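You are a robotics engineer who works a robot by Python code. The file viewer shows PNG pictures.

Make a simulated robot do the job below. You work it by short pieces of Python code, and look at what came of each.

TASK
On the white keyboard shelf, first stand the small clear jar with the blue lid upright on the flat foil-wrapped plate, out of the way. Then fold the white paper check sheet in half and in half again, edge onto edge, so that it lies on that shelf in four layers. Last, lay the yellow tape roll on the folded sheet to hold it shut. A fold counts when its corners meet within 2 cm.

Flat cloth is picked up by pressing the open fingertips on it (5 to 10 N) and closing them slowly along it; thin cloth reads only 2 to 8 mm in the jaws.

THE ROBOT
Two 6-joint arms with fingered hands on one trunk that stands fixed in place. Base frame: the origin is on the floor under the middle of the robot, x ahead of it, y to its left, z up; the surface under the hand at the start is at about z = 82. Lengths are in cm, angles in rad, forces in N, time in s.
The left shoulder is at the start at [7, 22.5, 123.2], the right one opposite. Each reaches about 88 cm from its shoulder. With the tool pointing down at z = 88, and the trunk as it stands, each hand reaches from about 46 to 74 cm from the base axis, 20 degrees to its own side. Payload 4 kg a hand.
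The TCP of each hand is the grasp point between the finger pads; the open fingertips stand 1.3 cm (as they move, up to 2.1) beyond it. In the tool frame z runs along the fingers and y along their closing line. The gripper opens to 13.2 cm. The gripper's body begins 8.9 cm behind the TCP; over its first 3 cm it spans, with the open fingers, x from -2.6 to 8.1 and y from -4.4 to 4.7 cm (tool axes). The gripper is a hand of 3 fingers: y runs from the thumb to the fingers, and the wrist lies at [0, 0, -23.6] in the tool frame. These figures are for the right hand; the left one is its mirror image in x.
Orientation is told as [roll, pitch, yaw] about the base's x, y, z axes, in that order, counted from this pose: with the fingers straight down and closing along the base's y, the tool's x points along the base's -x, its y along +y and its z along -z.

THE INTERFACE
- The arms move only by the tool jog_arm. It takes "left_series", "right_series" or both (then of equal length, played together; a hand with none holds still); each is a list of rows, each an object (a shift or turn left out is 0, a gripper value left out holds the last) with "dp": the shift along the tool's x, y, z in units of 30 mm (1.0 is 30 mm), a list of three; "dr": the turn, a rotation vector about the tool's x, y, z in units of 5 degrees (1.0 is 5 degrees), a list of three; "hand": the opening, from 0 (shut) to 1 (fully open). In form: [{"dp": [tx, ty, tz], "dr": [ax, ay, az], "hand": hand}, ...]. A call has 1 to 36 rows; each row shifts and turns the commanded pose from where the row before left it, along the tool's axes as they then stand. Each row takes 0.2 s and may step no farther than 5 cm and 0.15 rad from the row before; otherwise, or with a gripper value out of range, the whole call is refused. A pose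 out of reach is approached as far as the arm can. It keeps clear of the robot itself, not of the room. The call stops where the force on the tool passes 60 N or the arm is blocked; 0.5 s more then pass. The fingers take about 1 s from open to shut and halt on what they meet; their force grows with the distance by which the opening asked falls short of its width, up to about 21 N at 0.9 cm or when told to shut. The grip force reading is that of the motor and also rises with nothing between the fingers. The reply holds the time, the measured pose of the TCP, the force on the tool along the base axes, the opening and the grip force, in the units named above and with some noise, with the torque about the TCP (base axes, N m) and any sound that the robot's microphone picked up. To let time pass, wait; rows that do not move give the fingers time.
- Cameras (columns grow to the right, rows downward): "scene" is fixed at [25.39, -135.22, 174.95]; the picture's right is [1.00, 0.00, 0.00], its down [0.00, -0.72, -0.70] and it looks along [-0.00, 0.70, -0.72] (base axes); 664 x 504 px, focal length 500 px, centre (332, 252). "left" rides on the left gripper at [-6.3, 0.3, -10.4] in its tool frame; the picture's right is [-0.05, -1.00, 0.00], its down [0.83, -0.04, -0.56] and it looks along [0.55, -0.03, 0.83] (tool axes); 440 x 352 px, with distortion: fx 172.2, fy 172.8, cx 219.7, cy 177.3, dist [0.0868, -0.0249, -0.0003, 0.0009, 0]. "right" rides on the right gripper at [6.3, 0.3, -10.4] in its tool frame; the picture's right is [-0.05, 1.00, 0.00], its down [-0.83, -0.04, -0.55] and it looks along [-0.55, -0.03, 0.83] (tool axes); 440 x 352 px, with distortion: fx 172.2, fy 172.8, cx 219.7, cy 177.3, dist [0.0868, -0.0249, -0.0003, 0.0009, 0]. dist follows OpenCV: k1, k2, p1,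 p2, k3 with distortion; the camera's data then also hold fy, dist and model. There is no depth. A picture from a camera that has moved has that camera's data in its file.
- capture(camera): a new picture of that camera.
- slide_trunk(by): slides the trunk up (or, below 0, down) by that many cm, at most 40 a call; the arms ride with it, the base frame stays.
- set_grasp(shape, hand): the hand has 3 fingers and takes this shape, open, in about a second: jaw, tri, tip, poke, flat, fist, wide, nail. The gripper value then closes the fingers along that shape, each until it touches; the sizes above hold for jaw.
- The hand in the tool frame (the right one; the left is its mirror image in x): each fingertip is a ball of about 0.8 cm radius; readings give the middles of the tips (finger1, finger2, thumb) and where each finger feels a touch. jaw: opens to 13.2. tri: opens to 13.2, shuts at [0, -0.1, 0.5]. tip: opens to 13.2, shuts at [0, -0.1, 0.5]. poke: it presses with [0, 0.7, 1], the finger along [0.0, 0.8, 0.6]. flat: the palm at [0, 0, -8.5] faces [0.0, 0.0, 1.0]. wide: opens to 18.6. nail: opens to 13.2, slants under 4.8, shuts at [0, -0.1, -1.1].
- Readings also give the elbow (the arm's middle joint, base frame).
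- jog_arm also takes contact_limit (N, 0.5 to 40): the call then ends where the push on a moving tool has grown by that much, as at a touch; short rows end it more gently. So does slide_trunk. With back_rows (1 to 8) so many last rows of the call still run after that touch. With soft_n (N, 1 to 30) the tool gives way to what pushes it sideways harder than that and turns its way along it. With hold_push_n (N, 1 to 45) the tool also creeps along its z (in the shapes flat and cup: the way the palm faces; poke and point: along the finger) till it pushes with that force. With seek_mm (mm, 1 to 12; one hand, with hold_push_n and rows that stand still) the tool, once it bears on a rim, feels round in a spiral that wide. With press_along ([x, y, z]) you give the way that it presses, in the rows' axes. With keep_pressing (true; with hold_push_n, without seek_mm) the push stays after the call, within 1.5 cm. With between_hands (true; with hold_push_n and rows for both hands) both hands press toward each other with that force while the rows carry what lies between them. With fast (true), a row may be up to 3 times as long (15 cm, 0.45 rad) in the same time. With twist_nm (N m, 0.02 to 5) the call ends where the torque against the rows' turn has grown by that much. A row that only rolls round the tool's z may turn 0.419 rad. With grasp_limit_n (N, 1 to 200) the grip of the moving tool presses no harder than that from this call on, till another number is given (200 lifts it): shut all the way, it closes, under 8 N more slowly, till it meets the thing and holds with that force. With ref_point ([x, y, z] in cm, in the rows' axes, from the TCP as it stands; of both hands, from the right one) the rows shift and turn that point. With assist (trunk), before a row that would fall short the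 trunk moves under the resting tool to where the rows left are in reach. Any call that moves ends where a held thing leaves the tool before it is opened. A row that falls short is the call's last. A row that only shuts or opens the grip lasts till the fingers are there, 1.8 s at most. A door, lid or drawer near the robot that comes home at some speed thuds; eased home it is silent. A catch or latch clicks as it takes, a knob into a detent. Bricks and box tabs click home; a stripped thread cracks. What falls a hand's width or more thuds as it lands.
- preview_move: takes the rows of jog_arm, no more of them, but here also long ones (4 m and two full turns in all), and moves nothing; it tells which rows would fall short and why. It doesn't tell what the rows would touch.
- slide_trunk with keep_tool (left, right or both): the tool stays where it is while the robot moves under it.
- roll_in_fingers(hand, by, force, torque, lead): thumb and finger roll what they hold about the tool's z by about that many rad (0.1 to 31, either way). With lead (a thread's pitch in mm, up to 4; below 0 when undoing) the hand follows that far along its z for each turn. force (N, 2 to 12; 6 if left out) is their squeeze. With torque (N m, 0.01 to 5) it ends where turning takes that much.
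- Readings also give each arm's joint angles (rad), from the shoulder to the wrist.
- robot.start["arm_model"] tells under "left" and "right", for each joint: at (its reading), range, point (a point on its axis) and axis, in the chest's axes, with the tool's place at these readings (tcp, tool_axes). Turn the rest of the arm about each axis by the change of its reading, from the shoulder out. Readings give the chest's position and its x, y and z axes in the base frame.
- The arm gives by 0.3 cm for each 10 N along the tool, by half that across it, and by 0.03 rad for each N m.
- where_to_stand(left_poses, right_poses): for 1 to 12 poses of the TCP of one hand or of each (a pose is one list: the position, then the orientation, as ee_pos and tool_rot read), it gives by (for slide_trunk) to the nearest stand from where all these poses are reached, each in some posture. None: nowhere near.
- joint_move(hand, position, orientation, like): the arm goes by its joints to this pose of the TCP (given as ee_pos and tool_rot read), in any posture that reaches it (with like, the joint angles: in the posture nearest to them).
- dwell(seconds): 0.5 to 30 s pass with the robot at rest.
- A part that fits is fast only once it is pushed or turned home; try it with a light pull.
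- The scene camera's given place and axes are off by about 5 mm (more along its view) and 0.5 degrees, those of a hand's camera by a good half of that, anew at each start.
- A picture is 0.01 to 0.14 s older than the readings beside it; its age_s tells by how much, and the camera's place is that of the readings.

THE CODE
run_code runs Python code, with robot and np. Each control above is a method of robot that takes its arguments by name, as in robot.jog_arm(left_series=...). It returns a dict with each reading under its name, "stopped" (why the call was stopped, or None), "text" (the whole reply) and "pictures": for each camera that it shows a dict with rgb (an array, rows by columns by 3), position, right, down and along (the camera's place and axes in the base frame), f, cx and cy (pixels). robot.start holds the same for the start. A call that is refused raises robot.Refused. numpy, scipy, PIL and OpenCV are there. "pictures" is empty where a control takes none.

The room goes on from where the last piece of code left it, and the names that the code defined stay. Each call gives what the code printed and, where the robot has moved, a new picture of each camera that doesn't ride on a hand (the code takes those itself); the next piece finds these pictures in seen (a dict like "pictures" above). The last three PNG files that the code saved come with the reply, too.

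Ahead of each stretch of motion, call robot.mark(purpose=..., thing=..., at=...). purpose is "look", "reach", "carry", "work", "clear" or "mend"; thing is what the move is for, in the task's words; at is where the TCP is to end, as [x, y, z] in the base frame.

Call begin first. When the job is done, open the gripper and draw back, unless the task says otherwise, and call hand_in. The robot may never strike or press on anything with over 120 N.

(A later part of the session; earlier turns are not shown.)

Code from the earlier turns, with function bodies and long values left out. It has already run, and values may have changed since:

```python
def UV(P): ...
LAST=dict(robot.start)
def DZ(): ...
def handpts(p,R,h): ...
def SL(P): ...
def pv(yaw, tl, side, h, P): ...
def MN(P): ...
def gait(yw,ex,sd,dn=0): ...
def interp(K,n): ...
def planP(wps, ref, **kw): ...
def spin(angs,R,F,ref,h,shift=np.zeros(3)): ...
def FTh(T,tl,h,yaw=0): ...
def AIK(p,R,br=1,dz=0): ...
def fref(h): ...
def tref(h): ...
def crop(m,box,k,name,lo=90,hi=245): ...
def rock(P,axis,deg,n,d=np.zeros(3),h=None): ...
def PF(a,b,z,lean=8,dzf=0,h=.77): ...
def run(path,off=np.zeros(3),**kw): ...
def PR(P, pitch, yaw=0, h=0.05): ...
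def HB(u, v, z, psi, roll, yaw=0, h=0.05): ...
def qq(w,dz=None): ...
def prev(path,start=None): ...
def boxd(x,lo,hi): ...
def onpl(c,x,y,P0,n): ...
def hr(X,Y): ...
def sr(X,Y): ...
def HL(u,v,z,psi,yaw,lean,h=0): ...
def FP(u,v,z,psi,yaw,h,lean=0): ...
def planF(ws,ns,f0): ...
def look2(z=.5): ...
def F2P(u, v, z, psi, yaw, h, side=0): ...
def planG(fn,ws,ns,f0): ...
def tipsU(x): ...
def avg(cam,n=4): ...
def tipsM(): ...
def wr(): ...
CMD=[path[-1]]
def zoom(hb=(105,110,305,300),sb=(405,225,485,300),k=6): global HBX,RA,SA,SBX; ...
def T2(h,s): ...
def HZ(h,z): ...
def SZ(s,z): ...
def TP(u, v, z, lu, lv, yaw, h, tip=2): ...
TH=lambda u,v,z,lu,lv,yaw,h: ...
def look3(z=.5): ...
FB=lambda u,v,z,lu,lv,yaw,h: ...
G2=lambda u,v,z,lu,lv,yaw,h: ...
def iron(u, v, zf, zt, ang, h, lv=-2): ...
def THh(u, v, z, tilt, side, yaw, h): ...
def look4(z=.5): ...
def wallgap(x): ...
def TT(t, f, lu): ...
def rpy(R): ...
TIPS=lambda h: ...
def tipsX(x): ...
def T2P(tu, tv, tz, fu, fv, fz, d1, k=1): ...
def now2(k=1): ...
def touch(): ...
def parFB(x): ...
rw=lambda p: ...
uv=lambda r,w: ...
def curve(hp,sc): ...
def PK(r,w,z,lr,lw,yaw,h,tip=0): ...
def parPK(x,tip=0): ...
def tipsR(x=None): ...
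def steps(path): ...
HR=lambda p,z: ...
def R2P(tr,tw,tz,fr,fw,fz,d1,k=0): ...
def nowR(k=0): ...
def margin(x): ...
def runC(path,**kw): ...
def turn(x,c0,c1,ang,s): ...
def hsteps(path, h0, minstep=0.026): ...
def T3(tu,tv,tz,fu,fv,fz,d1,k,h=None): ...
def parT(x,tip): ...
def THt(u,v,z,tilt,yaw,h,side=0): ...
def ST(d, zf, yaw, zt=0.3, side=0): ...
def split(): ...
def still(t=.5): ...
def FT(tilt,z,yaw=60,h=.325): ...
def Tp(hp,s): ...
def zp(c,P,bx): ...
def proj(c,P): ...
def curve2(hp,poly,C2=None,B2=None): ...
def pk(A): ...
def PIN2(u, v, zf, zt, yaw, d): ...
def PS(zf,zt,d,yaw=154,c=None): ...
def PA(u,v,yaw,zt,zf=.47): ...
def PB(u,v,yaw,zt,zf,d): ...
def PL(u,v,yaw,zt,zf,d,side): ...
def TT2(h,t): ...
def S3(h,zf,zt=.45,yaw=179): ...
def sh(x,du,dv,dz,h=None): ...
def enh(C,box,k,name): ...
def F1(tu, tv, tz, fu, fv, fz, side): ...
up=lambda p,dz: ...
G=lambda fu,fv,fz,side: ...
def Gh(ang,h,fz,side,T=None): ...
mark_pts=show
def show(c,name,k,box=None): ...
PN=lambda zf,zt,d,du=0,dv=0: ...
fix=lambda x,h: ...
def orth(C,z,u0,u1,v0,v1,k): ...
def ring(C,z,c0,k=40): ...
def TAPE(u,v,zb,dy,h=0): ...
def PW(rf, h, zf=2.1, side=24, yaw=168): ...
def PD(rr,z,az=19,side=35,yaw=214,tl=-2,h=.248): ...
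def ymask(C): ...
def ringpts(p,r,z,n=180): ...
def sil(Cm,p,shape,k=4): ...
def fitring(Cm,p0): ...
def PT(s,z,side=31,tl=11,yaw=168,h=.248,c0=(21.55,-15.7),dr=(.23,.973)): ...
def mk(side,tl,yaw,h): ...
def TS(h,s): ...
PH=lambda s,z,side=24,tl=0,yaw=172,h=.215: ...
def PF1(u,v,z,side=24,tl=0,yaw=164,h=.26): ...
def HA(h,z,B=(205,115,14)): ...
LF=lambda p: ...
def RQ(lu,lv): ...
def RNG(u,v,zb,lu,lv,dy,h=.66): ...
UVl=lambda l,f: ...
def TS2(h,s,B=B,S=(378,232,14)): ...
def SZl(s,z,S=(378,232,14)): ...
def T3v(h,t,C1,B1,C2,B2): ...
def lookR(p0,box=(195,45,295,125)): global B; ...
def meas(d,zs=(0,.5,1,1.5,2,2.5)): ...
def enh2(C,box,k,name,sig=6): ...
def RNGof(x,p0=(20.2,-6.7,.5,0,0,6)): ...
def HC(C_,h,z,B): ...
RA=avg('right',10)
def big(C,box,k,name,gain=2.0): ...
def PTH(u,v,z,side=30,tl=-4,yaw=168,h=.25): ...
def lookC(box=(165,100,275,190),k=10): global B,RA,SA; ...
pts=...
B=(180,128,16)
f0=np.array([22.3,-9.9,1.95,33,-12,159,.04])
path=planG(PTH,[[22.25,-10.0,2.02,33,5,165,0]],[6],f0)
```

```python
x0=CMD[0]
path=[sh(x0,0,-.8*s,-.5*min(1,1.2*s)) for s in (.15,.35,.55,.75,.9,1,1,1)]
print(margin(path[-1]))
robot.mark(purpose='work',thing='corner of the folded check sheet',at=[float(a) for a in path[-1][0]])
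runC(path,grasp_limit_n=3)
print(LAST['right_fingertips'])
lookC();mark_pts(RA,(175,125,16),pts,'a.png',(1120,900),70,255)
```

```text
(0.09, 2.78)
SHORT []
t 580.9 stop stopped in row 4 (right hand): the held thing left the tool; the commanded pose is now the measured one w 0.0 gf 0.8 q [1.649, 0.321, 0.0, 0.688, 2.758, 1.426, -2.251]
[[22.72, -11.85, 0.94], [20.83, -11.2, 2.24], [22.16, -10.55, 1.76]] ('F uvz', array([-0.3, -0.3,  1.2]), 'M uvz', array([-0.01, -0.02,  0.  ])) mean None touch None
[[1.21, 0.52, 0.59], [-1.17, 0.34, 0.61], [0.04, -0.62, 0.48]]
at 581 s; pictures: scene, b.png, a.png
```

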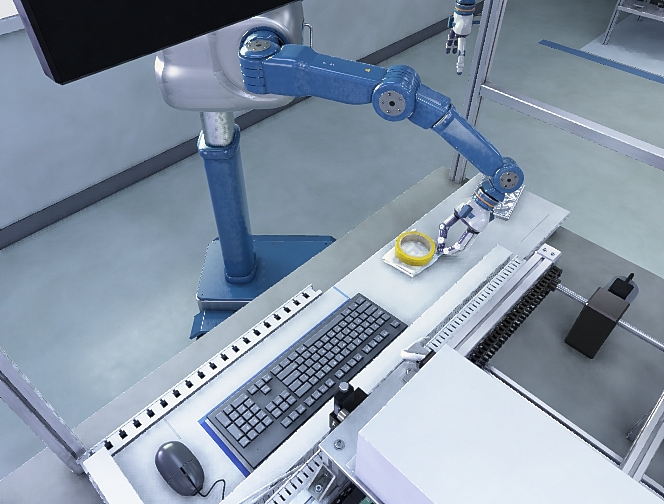

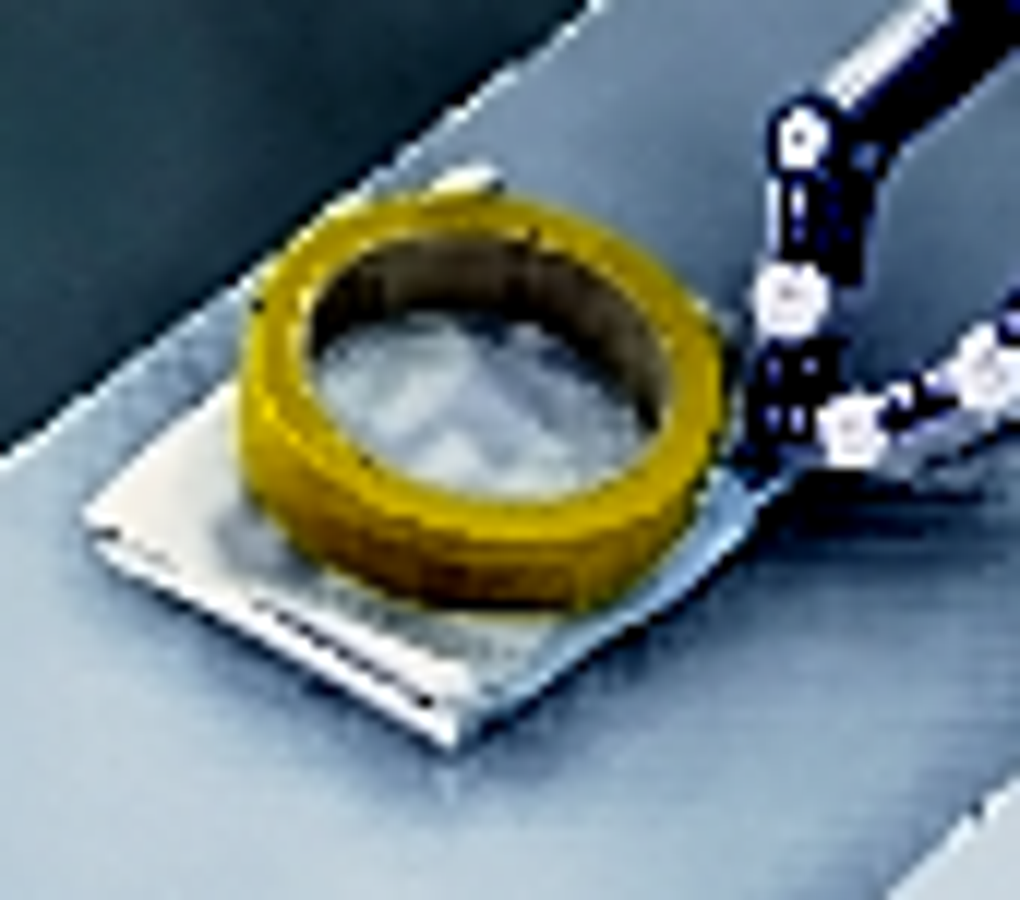

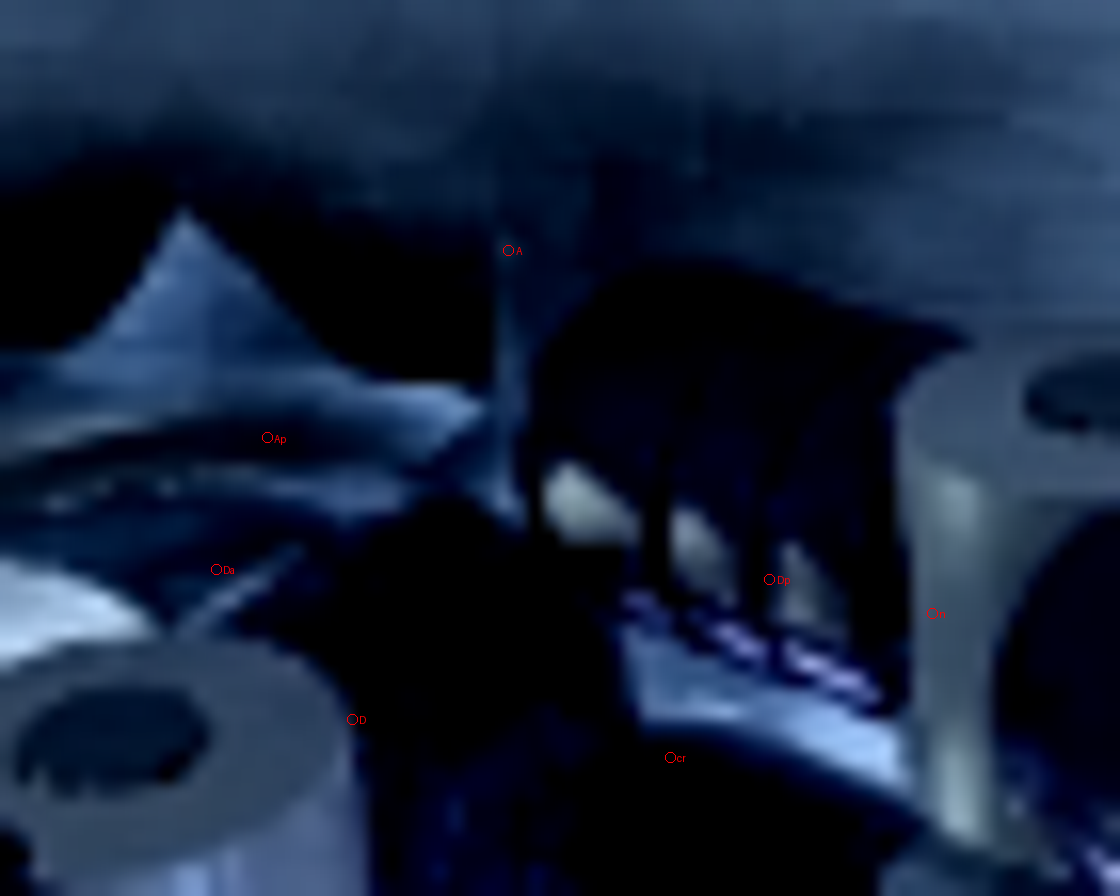

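```python
x0=CMD[0]
xa=sh(x0,.2,-.35,1.5);xb=PTH(23.2,-10.3,4.4,31,-4,170,0)
path=planG(FB,[np.array(parFB(x)) for x in (xa,xb)],[4,4],np.array(parFB(x0)))
path+=[PTH(23.2,-8.6,4.4,31,-4,170,.26)]
print(min(margin(x)[0] for x in path),steps(path))
robot.mark(purpose='clear',thing='corner of the folded check sheet',at=[float(a) for a in path[-1][0]])
runC(path)
lookC((160,70,270,160))
print(fitring(RA,np.array([17.1,-6.1,1.1,0,0])))
```

```text
0.1 0.074
t 584.0 stop None w 3.55 gf 0.0 q [1.902, 0.298, 0.0, 1.105, 2.538, 1.152, -2.096]
[[23.34, -13.78, 4.0], [21.32, -13.36, 5.16], [23.24, -8.56, 4.41]] ('F uvz', array([0.6, 0.2, 0. ]), 'M uvz', array([ 0.03,  0.  , -0.01])) mean None touch None
(array([16.74, -5.66,  1.15, -0.18, -2.66]), 174)
at 584 s; pictures: scene, a.png, b.png
```

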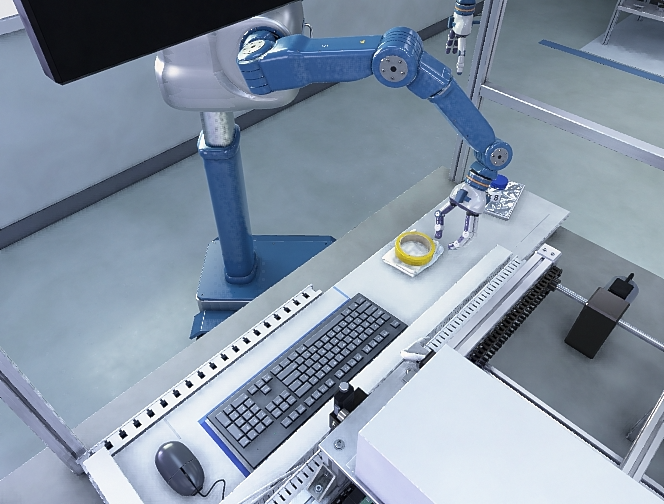

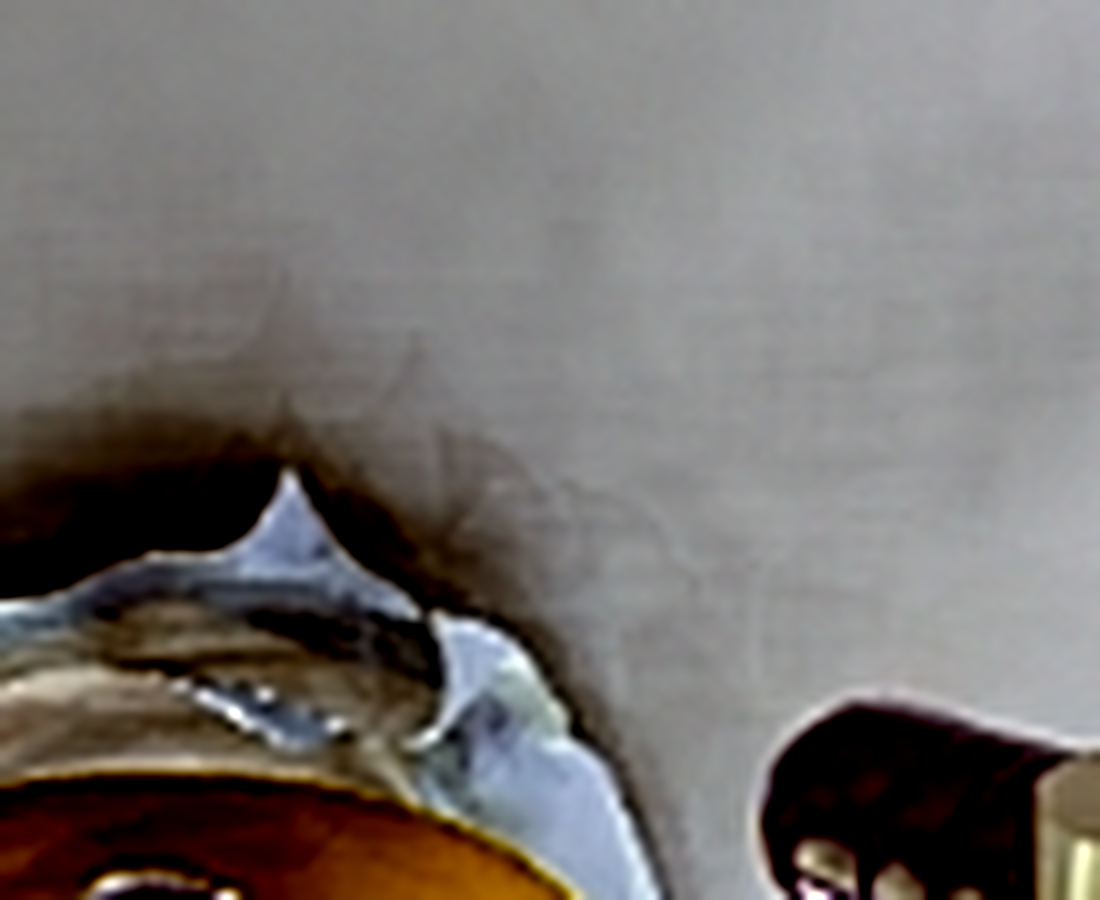

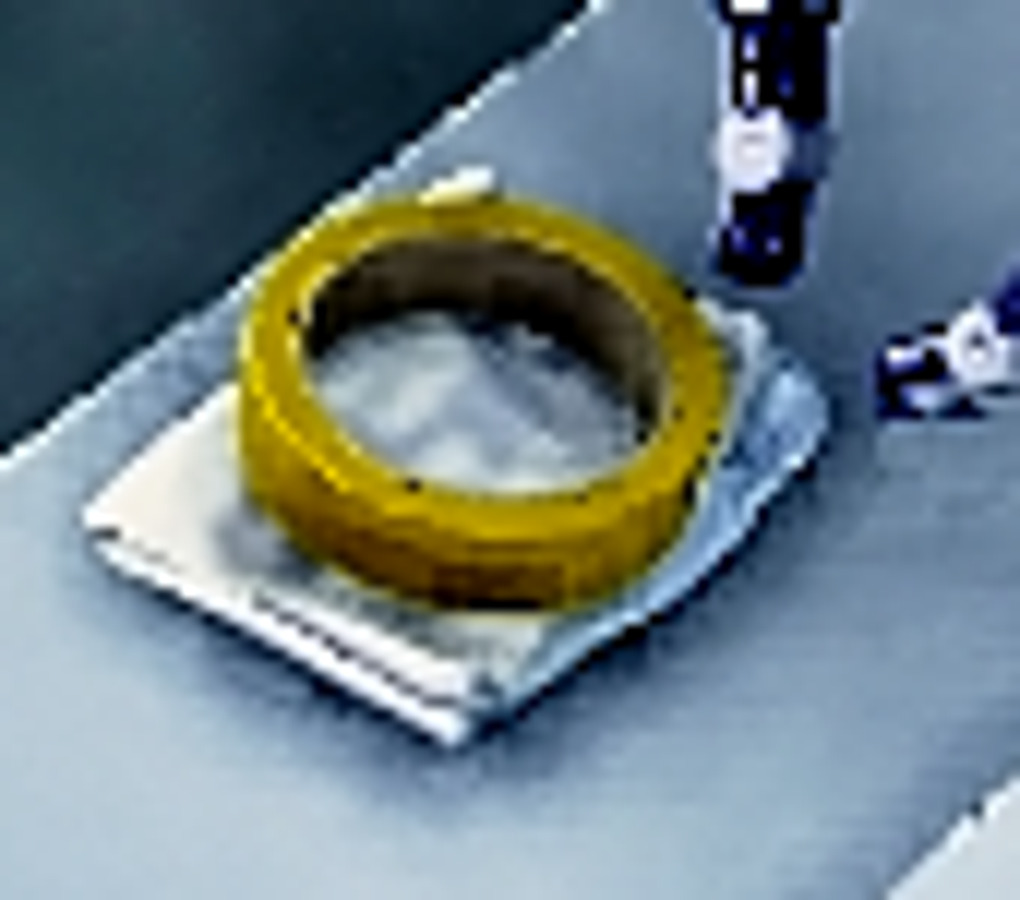

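```python
RA3=avg('right',10);B3=big(RA3,(162,110,226,156),18,'a.png',1.8)
for n,h in dict(A=(290,468),Dp=(430,612),n=(555,700),crest=(410,745),D=(295,748),Ap=(165,605)).items(): print(n,[(z,HC(RA3,h,z,(160,70,10))) for z in (.8,1.2,1.6,2,2.4)])
xt=FB(22.6,-8.6,5.6,6,2,150,.26)
print(margin(xt),tipsX(xt).round(1),(UV(xt[0]+xt[1]@[6.3,.3,-10.4])-[0,0,82.15]).round(1))
```

```text
A [(0.8, [24.5, -9.91]), (1.2, [24.88, -10.04]), (1.6, [25.25, -10.18]), (2, [25.63, -10.31]), (2.4, [26.01, -10.44])]
Dp [(0.8, [22.69, -10.45]), (1.2, [23.14, -10.57]), (1.6, [23.59, -10.68]), (2, [24.04, -10.79]), (2.4, [24.49, -10.9])]
n [(0.8, [21.22, -11.2]), (1.2, [21.73, -11.28]), (1.6, [22.24, -11.37]), (2, [22.75, -11.45]), (2.4, [23.26, -11.53])]
crest [(0.8, [21.0, -9.75]), (1.2, [21.52, -9.89]), (1.6, [22.04, -10.03]), (2, [22.56, -10.17]), (2.4, [23.07, -10.32])]
D [(0.8, [21.29, -8.73]), (1.2, [21.8, -8.91]), (1.6, [22.31, -9.1]), (2, [22.81, -9.28]), (2.4, [23.32, -9.46])]
Ap [(0.8, [23.4, -8.42]), (1.2, [23.82, -8.61]), (1.6, [24.25, -8.8]), (2, [24.67, -9.0]), (2.4, [25.09, -9.19])]
(0.46, 2.4) [[ 22.4 -11.4   5.2]
 [ 20.2 -10.2   5.4]
 [ 23.9  -6.3   5. ]] [ 29.  -11.7  15.5]
at 584 s; pictures: a.png
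```

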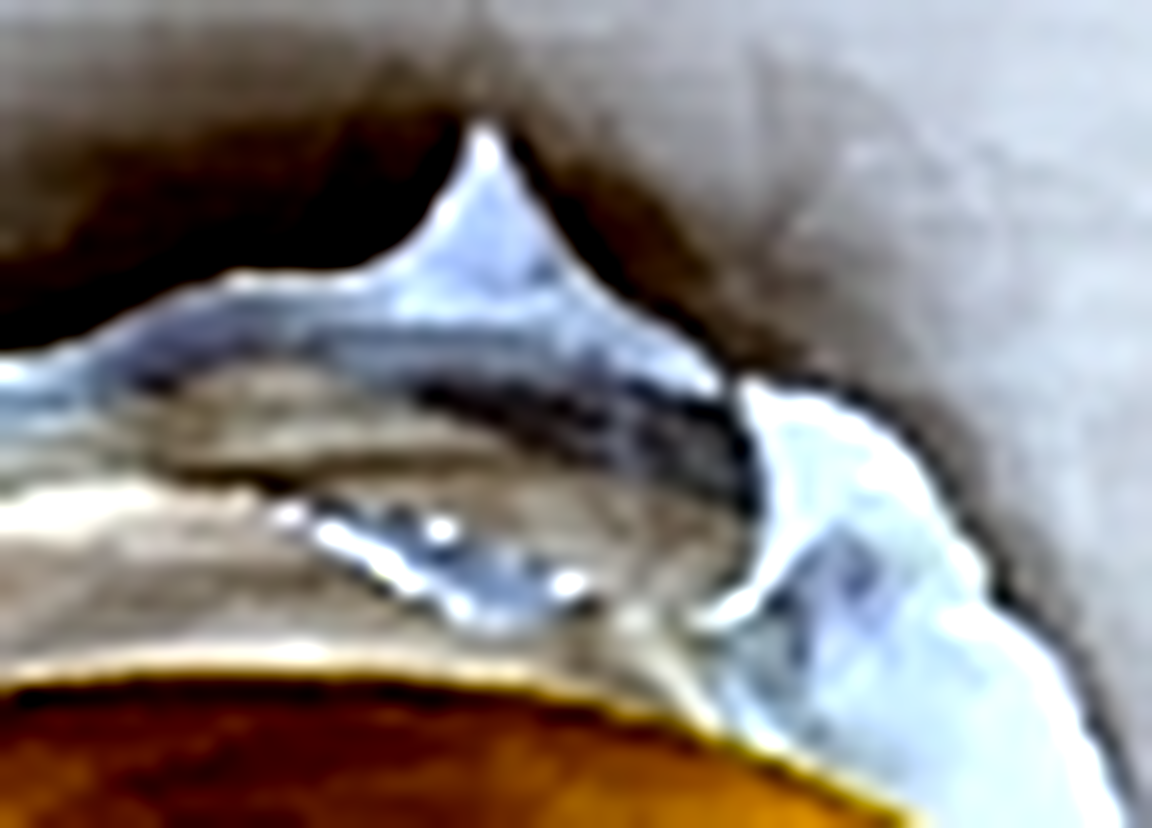

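```python
Cr=np.array([16.72,-5.68])
f0=np.array([23.2,-8.6,4.4,31,-4,170,.26])
ws=[[22.65,-7.35,3.0,30,-11,174,.26],[22.5,-7.3,1.45,30,-12,174,.26]]
path=planG(PTH,ws,[4,4],f0)
for x in path[3::4]+[PTH(22.5,-7.3,1.45,30,-17,175,.15),PTH(22.5,-7.3,1.45,30,-23,176,.07)]:
    T=tipsX(x);P=handpts(*x);print(T.round(2).tolist(),np.linalg.norm(T[:,:2]-Cr,axis=1).round(2),margin(x),(P[9:11,:3]-[0,0,82.15]).round(1).tolist())
robot.mark(purpose='mend',thing='corner of the folded check sheet',at=[float(a) for a in path[-1][0]])
runC(path+[path[-1]]*2,grasp_limit_n=3)
lookC((175,105,285,195))
```

```text
[[23.37, -12.59, 3.25], [21.28, -12.25, 4.46], [22.65, -7.35, 3.0]] [9.59 8.   6.16] (0.52, 2.35) [[23.4, -6.0, 4.0], [24.7, -5.1, 5.8]]
[[23.24, -12.53, 1.78], [21.15, -12.18, 2.99], [22.5, -7.3, 1.45]] [9.46 7.87 6.  ] (0.54, 2.32) [[23.3, -5.9, 2.4], [24.5, -5.0, 4.2]]
[[23.46, -11.06, 1.8], [21.37, -10.69, 3.0], [22.5, -7.3, 1.45]] [8.63 6.84 6.  ] (0.63, 2.18) [[23.2, -5.8, 2.3], [24.4, -4.4, 3.9]]
[[23.59, -9.98, 1.76], [21.5, -9.59, 2.95], [22.5, -7.3, 1.45]] [8.11 6.17 6.  ] (0.59, 2.01) [[23.2, -5.7, 2.1], [24.3, -3.9, 3.5]]
t 586.1 stop None w 3.57 gf 0.1 q [1.944, 0.264, 0.0, 1.34, 2.318, 0.93, -1.871]
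[[23.33, -12.24, 1.75], [21.28, -11.9, 2.88], [22.67, -7.06, 1.49]] ('F uvz', array([ 0.7, -0.8,  0.3]), 'M uvz', array([ 0.  ,  0.  , -0.02])) mean [-0.04, 0.18, -0.08] touch None
at 586 s; pictures: scene, a.png, b.png
```

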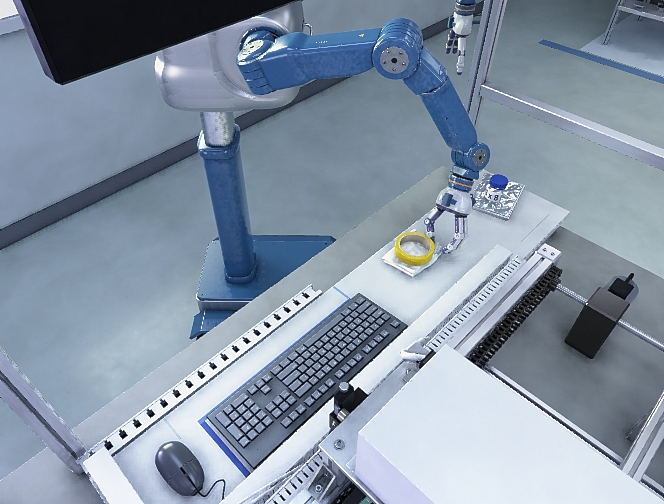

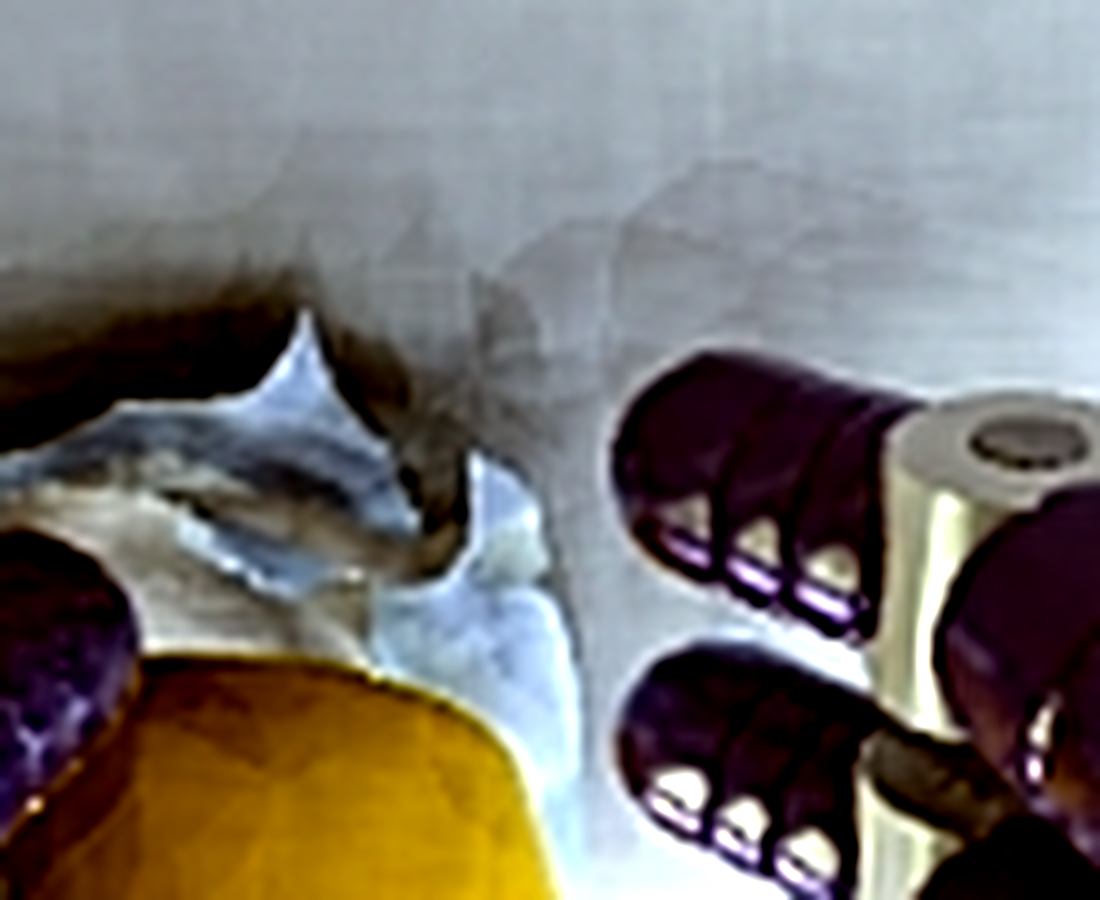

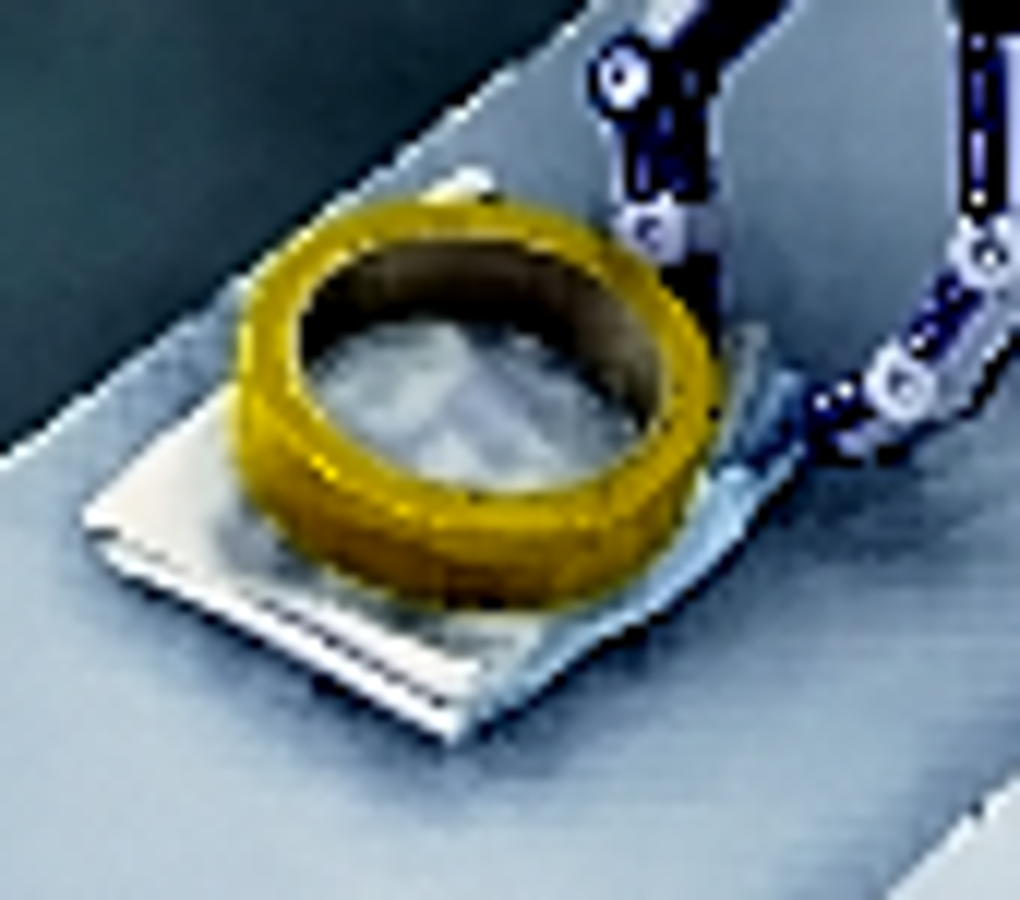

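```python
for n,(h,t) in dict(A=((305,310),(484,122)),Dp=((472,450),(742,378)),pk=((290,597),(480,632))).items(): print(n,T3v(h,t,RA,B,RA3,B3))
for n,h in dict(A=(305,310),Dp=(472,450),n=(540,520),crest=(420,590)).items(): print(n,[(z,HC(RA,h,z,B)) for z in (.6,1,1.4,1.8,2.2)])
f0=np.array([22.5,-7.3,1.45,30,-12,174,.26])
ws=[[22.5,-7.3,1.2,33,-15,168,.26],[22.5,-7.3,1.2,35,-21,166,.17],[22.5,-7.3,1.2,36,-28,164,.09]]
for w in ws:
    x=PTH(*w);T=tipsX(x)+[.13,.25,0];P=handpts(*x);print(T.round(2).tolist(),np.linalg.norm(T[:,:2]-Cr,axis=1).round(2),margin(x),(P[9:11,:3]-[0,0,82.15]).round(1).tolist(),(P[-1,:3]-[0,0,82.15]).round(1))
```

```text
A ([23.89, -9.68, 0.14], 0.01)
Dp ([23.18, -10.61, 1.17], 0.04)
pk ([22.2, -9.01, 1.45], 0.07)
A [(0.6, [24.47, -9.7]), (1, [24.94, -9.71]), (1.4, [25.42, -9.71]), (1.8, [25.9, -9.72]), (2.2, [26.38, -9.73])]
Dp [(0.6, [22.41, -10.69]), (1, [23.0, -10.64]), (1.4, [23.58, -10.6]), (1.8, [24.17, -10.56]), (2.2, [24.75, -10.51])]
n [(0.6, [21.17, -11.18]), (1, [21.82, -11.11]), (1.4, [22.47, -11.04]), (1.8, [23.12, -10.97]), (2.2, [23.77, -10.9])]
crest [(0.6, [20.51, -10.06]), (1, [21.2, -10.04]), (1.4, [21.88, -10.03]), (1.8, [22.56, -10.02]), (2.2, [23.25, -10.01])]
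[[22.89, -12.31, 1.72], [20.92, -11.71, 3.04], [22.63, -7.05, 1.2]] [9.06 7.35 6.07] (0.51, 2.35) [[23.5, -6.0, 2.1], [24.9, -5.1, 3.8]] [ 34.4 -10.1   7.3]
[[23.02, -11.14, 1.77], [21.14, -10.4, 3.14], [22.63, -7.05, 1.2]] [8.34 6.47 6.07] (0.59, 2.27) [[23.5, -5.9, 1.9], [25.1, -4.7, 3.3]] [34.8 -9.1  6.6]
[[23.16, -10.12, 1.72], [21.36, -9.23, 3.09], [22.63, -7.05, 1.2]] [7.82 5.84 6.07] (0.54, 2.18) [[23.6, -5.9, 1.7], [25.2, -4.3, 2.8]] [35.1 -8.2  5.9]
at 586 s; pictures: none, as the robot has not moved
```

```python
ws=[[22.5,-7.3,1.2,33,-11.5,168,.26],[22.5,-7.3,1.2,34,-15,167,.2],[22.5,-7.3,1.2,35,-21.5,165.5,.145]]
path=planG(PTH,ws,[3,3,3],f0)
for x in path[2::3]: print((tipsX(x)+[.13,.25,0]).round(2).tolist())
robot.mark(purpose='work',thing='corner of the folded check sheet',at=[float(a) for a in path[-1][0]])
runC(path+[path[-1]]*3,grasp_limit_n=4)
print(LAST['right_fingertips'])
lookC((175,105,285,195))
```

```text
[[22.79, -12.34, 1.43], [20.82, -11.78, 2.75], [22.63, -7.05, 1.2]]
[[22.91, -11.56, 1.51], [20.97, -10.93, 2.86], [22.63, -7.05, 1.2]]
[[23.04, -10.83, 1.69], [21.17, -10.07, 3.06], [22.63, -7.05, 1.2]]
t 589.0 stop None w 1.95 gf 3.4 q [1.881, 0.18, 0.0, 1.309, 2.257, 1.031, -1.611]
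[[23.08, -10.75, 1.69], [21.21, -9.99, 3.04], [22.6, -7.5, 1.46]] ('F uvz', array([0.2, 0.5, 0.3]), 'M uvz', array([-0.03, -0.  ,  0.02])) mean [0.21, -0.16, 0.68] touch None
[[1.19, 1.56, 0.39], [-1.24, 1.56, 0.39], [-0.06, -1.48, 0.21]]
at 589 s; pictures: scene, a.png, b.png
```

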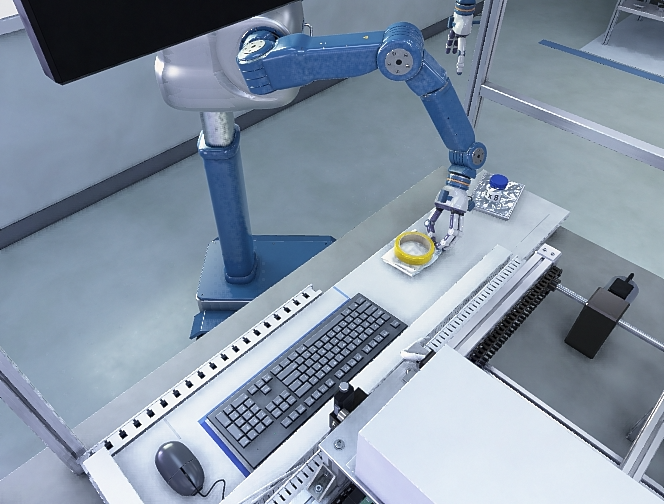

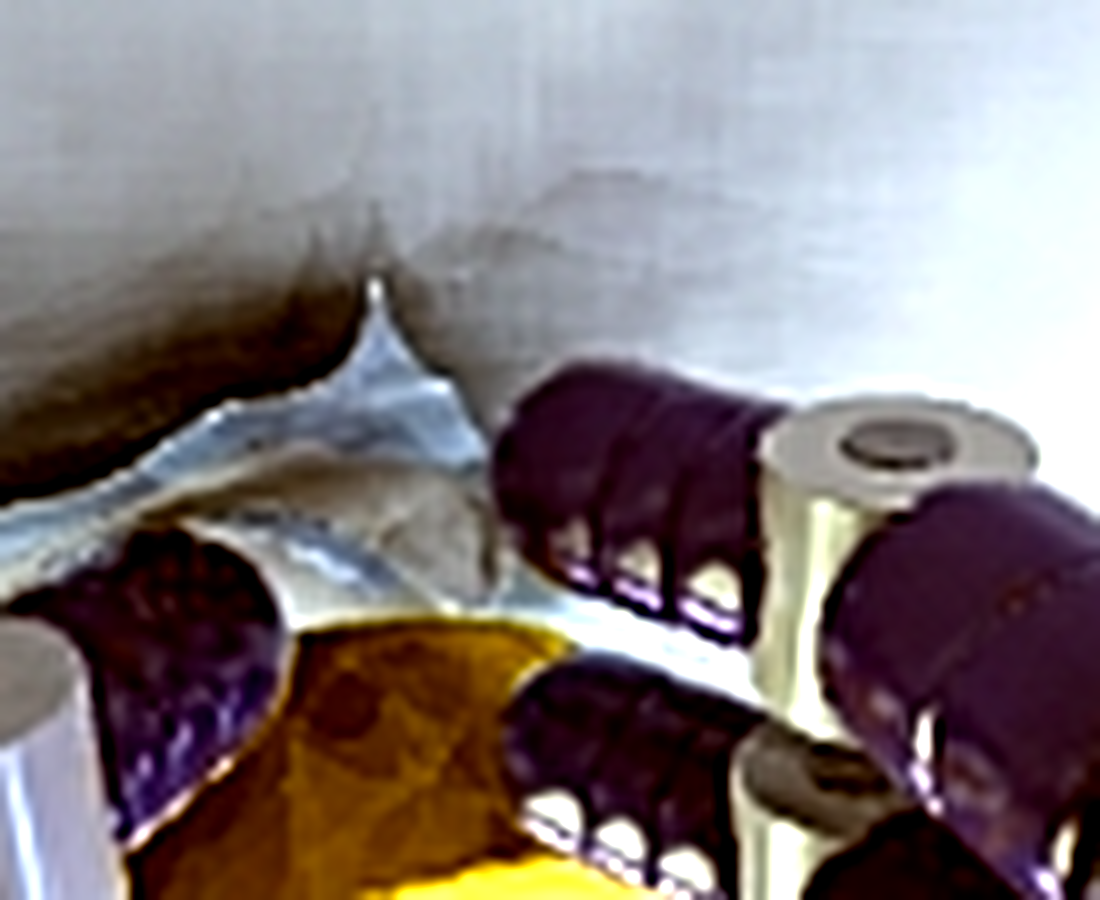

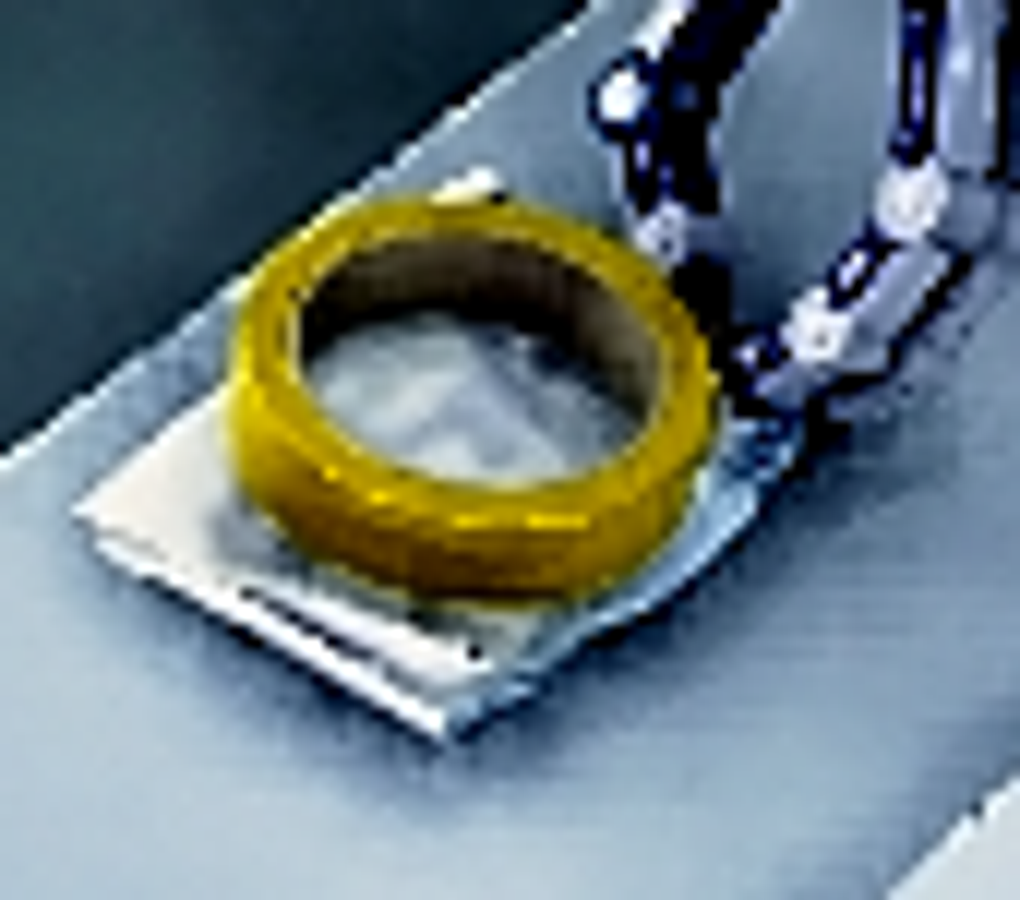

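```python
crop(RA['m'],(190,128,245,178),20,'a.png',60,255);B=(190,128,20)
for n,h in dict(A=(450,100),crest=(660,745),L1e=(665,450)).items(): print(n,[(z,HC(RA,h,z,B)) for z in (.6,1,1.4,1.8,2.2)])
```

```text
A [(0.6, [24.6, -9.87]), (1, [25.2, -9.85]), (1.4, [25.81, -9.84]), (1.8, [26.42, -9.82]), (2.2, [27.02, -9.8])]
crest [(0.6, [19.06, -9.67]), (1, [20.02, -9.67]), (1.4, [20.98, -9.66]), (1.8, [21.94, -9.66]), (2.2, [22.9, -9.65])]
L1e [(0.6, [21.79, -10.15]), (1, [22.57, -10.12]), (1.4, [23.36, -10.08]), (1.8, [24.14, -10.05]), (2.2, [24.93, -10.01])]
at 589 s; pictures: a.png
```

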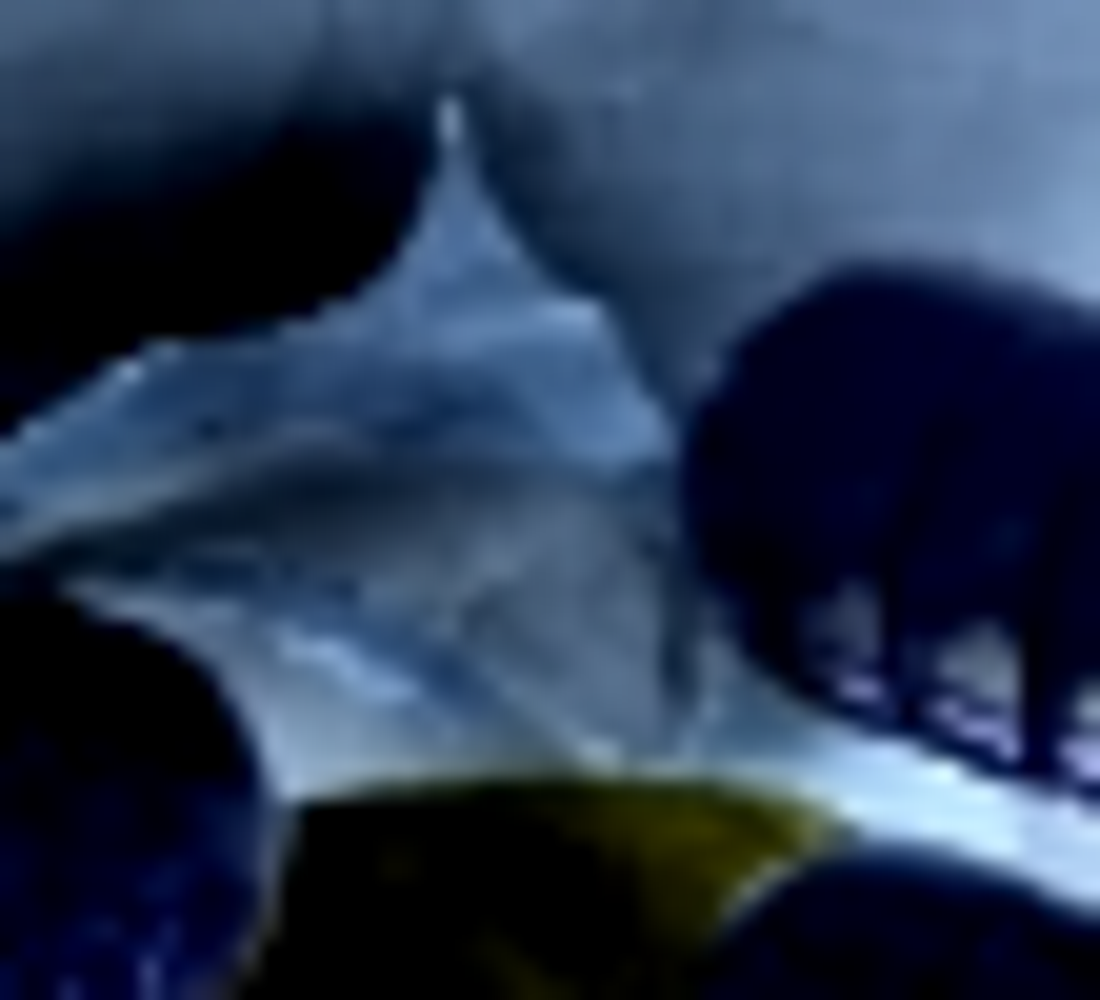

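```python
f1_=np.array(ws[-1])
path=planG(PTH,[[22.5,-7.3,1.2,36,-27,163.5,.075]],[4],f1_)
print((tipsX(path[-1])+[.13,.25,0]).round(2).tolist())
robot.mark(purpose='work',thing='corner of the folded check sheet',at=[float(a) for a in path[-1][0]])
runC(path+[path[-1]]*3,grasp_limit_n=4)
print(LAST['right_fingertips'])
lookC((175,105,285,195));crop(RA['m'],(190,128,245,178),20,'a.png',60,255);B=(190,128,20)
```

```text
[[23.14, -9.95, 1.59], [21.34, -9.06, 2.97], [22.63, -7.05, 1.2]]
t 590.8 stop None w 1.26 gf 4.1 q [1.866, 0.138, 0.0, 1.328, 2.203, 1.049, -1.491]
[[23.18, -9.91, 1.62], [21.45, -9.06, 3.06], [22.72, -7.42, 1.43]] ('F uvz', array([-0.9, -0.5, -0.3]), 'M uvz', array([ 0.01,  0.01, -0.01])) mean [-0.12, -0.07, 0.64] touch None
[[1.17, 1.21, 0.45], [-1.23, 1.25, 0.35], [0.04, -1.06, 0.27]]
at 591 s; pictures: scene, b.png, a.png
```

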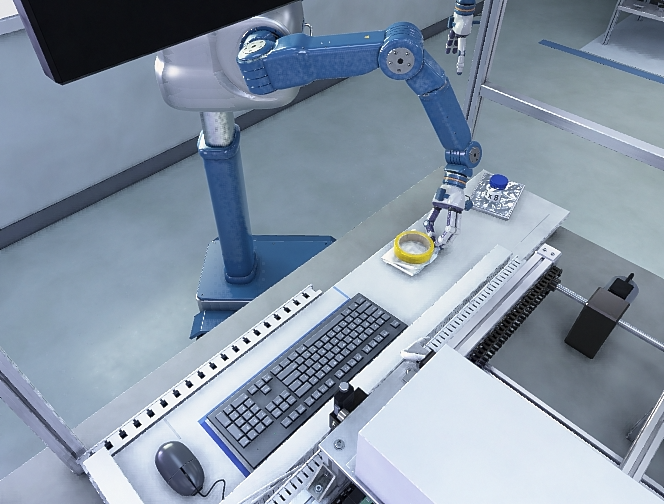

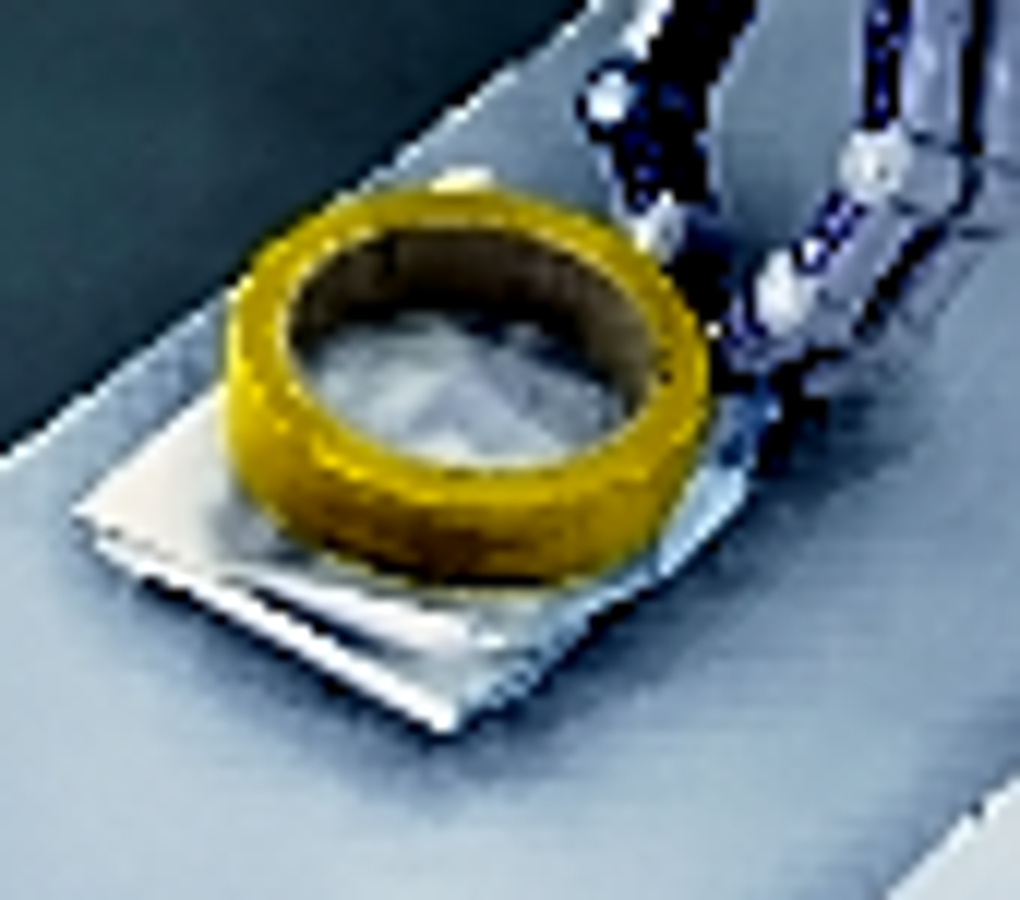

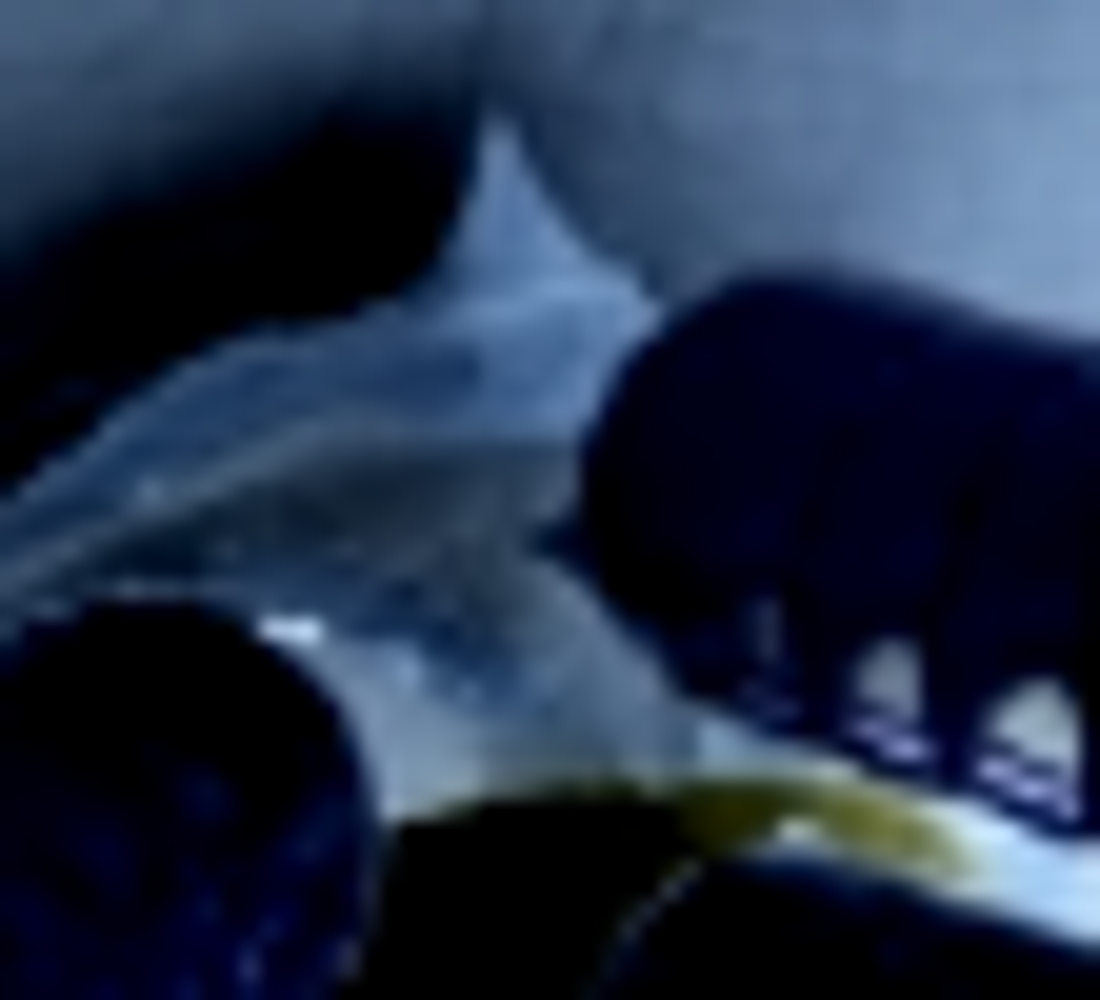

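```python
x0=CMD[0]
xa=sh(x0,.35,-.6,1.4);xb=PTH(23.3,-8.6,4.2,32,-12,168,.075)
path=planG(FB,[np.array(parFB(x)) for x in (xa,xb)],[4,4],np.array(parFB(x0)))
path+=[PTH(23.3,-7.4,4.2,32,-12,168,.26)]
print(min(margin(x)[0] for x in path),steps(path))
robot.mark(purpose='clear',thing='corner of the folded check sheet',at=[float(a) for a in path[-1][0]])
r=runC(path)
if r['stopped']:
    path=planG(FB,[np.array(parFB(xb))],[5],np.array(parFB(fix(CMD[0],.075))))+[path[-1]];runC(path)
lookC((160,70,270,160))
print(fitring(RA,np.array([16.7,-5.7,1.1,0,0])))
```

```text
0.44 0.096
SHORT []
t 592.2 stop stopped in row 5 (right hand): the held thing left the tool; the commanded pose is now the measured one w 0.92 gf 3.5 q [1.885, 0.138, 0.0, 1.323, 2.208, 1.07, -1.508]
[[23.48, -10.39, 2.83], [21.68, -9.59, 4.17], [22.97, -7.91, 2.63]] ('F uvz', array([ 0.4,  0.3, -0.3]), 'M uvz', array([ 0.01, -0.04, -0.02])) mean None touch None
t 594.0 stop None w 3.4 gf 0.0 q [1.95, 0.253, 0.0, 1.244, 2.414, 1.08, -1.885]
[[23.53, -12.74, 4.43], [21.54, -12.11, 5.82], [23.34, -7.53, 4.31]] ('F uvz', array([-0.4, -0.4, -0.9]), 'M uvz', array([-0.01, -0.02,  0.01])) mean None touch None
(array([16.71, -5.38,  1.15,  0.67, -1.66]), 218)
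at 594 s; pictures: scene, a.png, b.png
```

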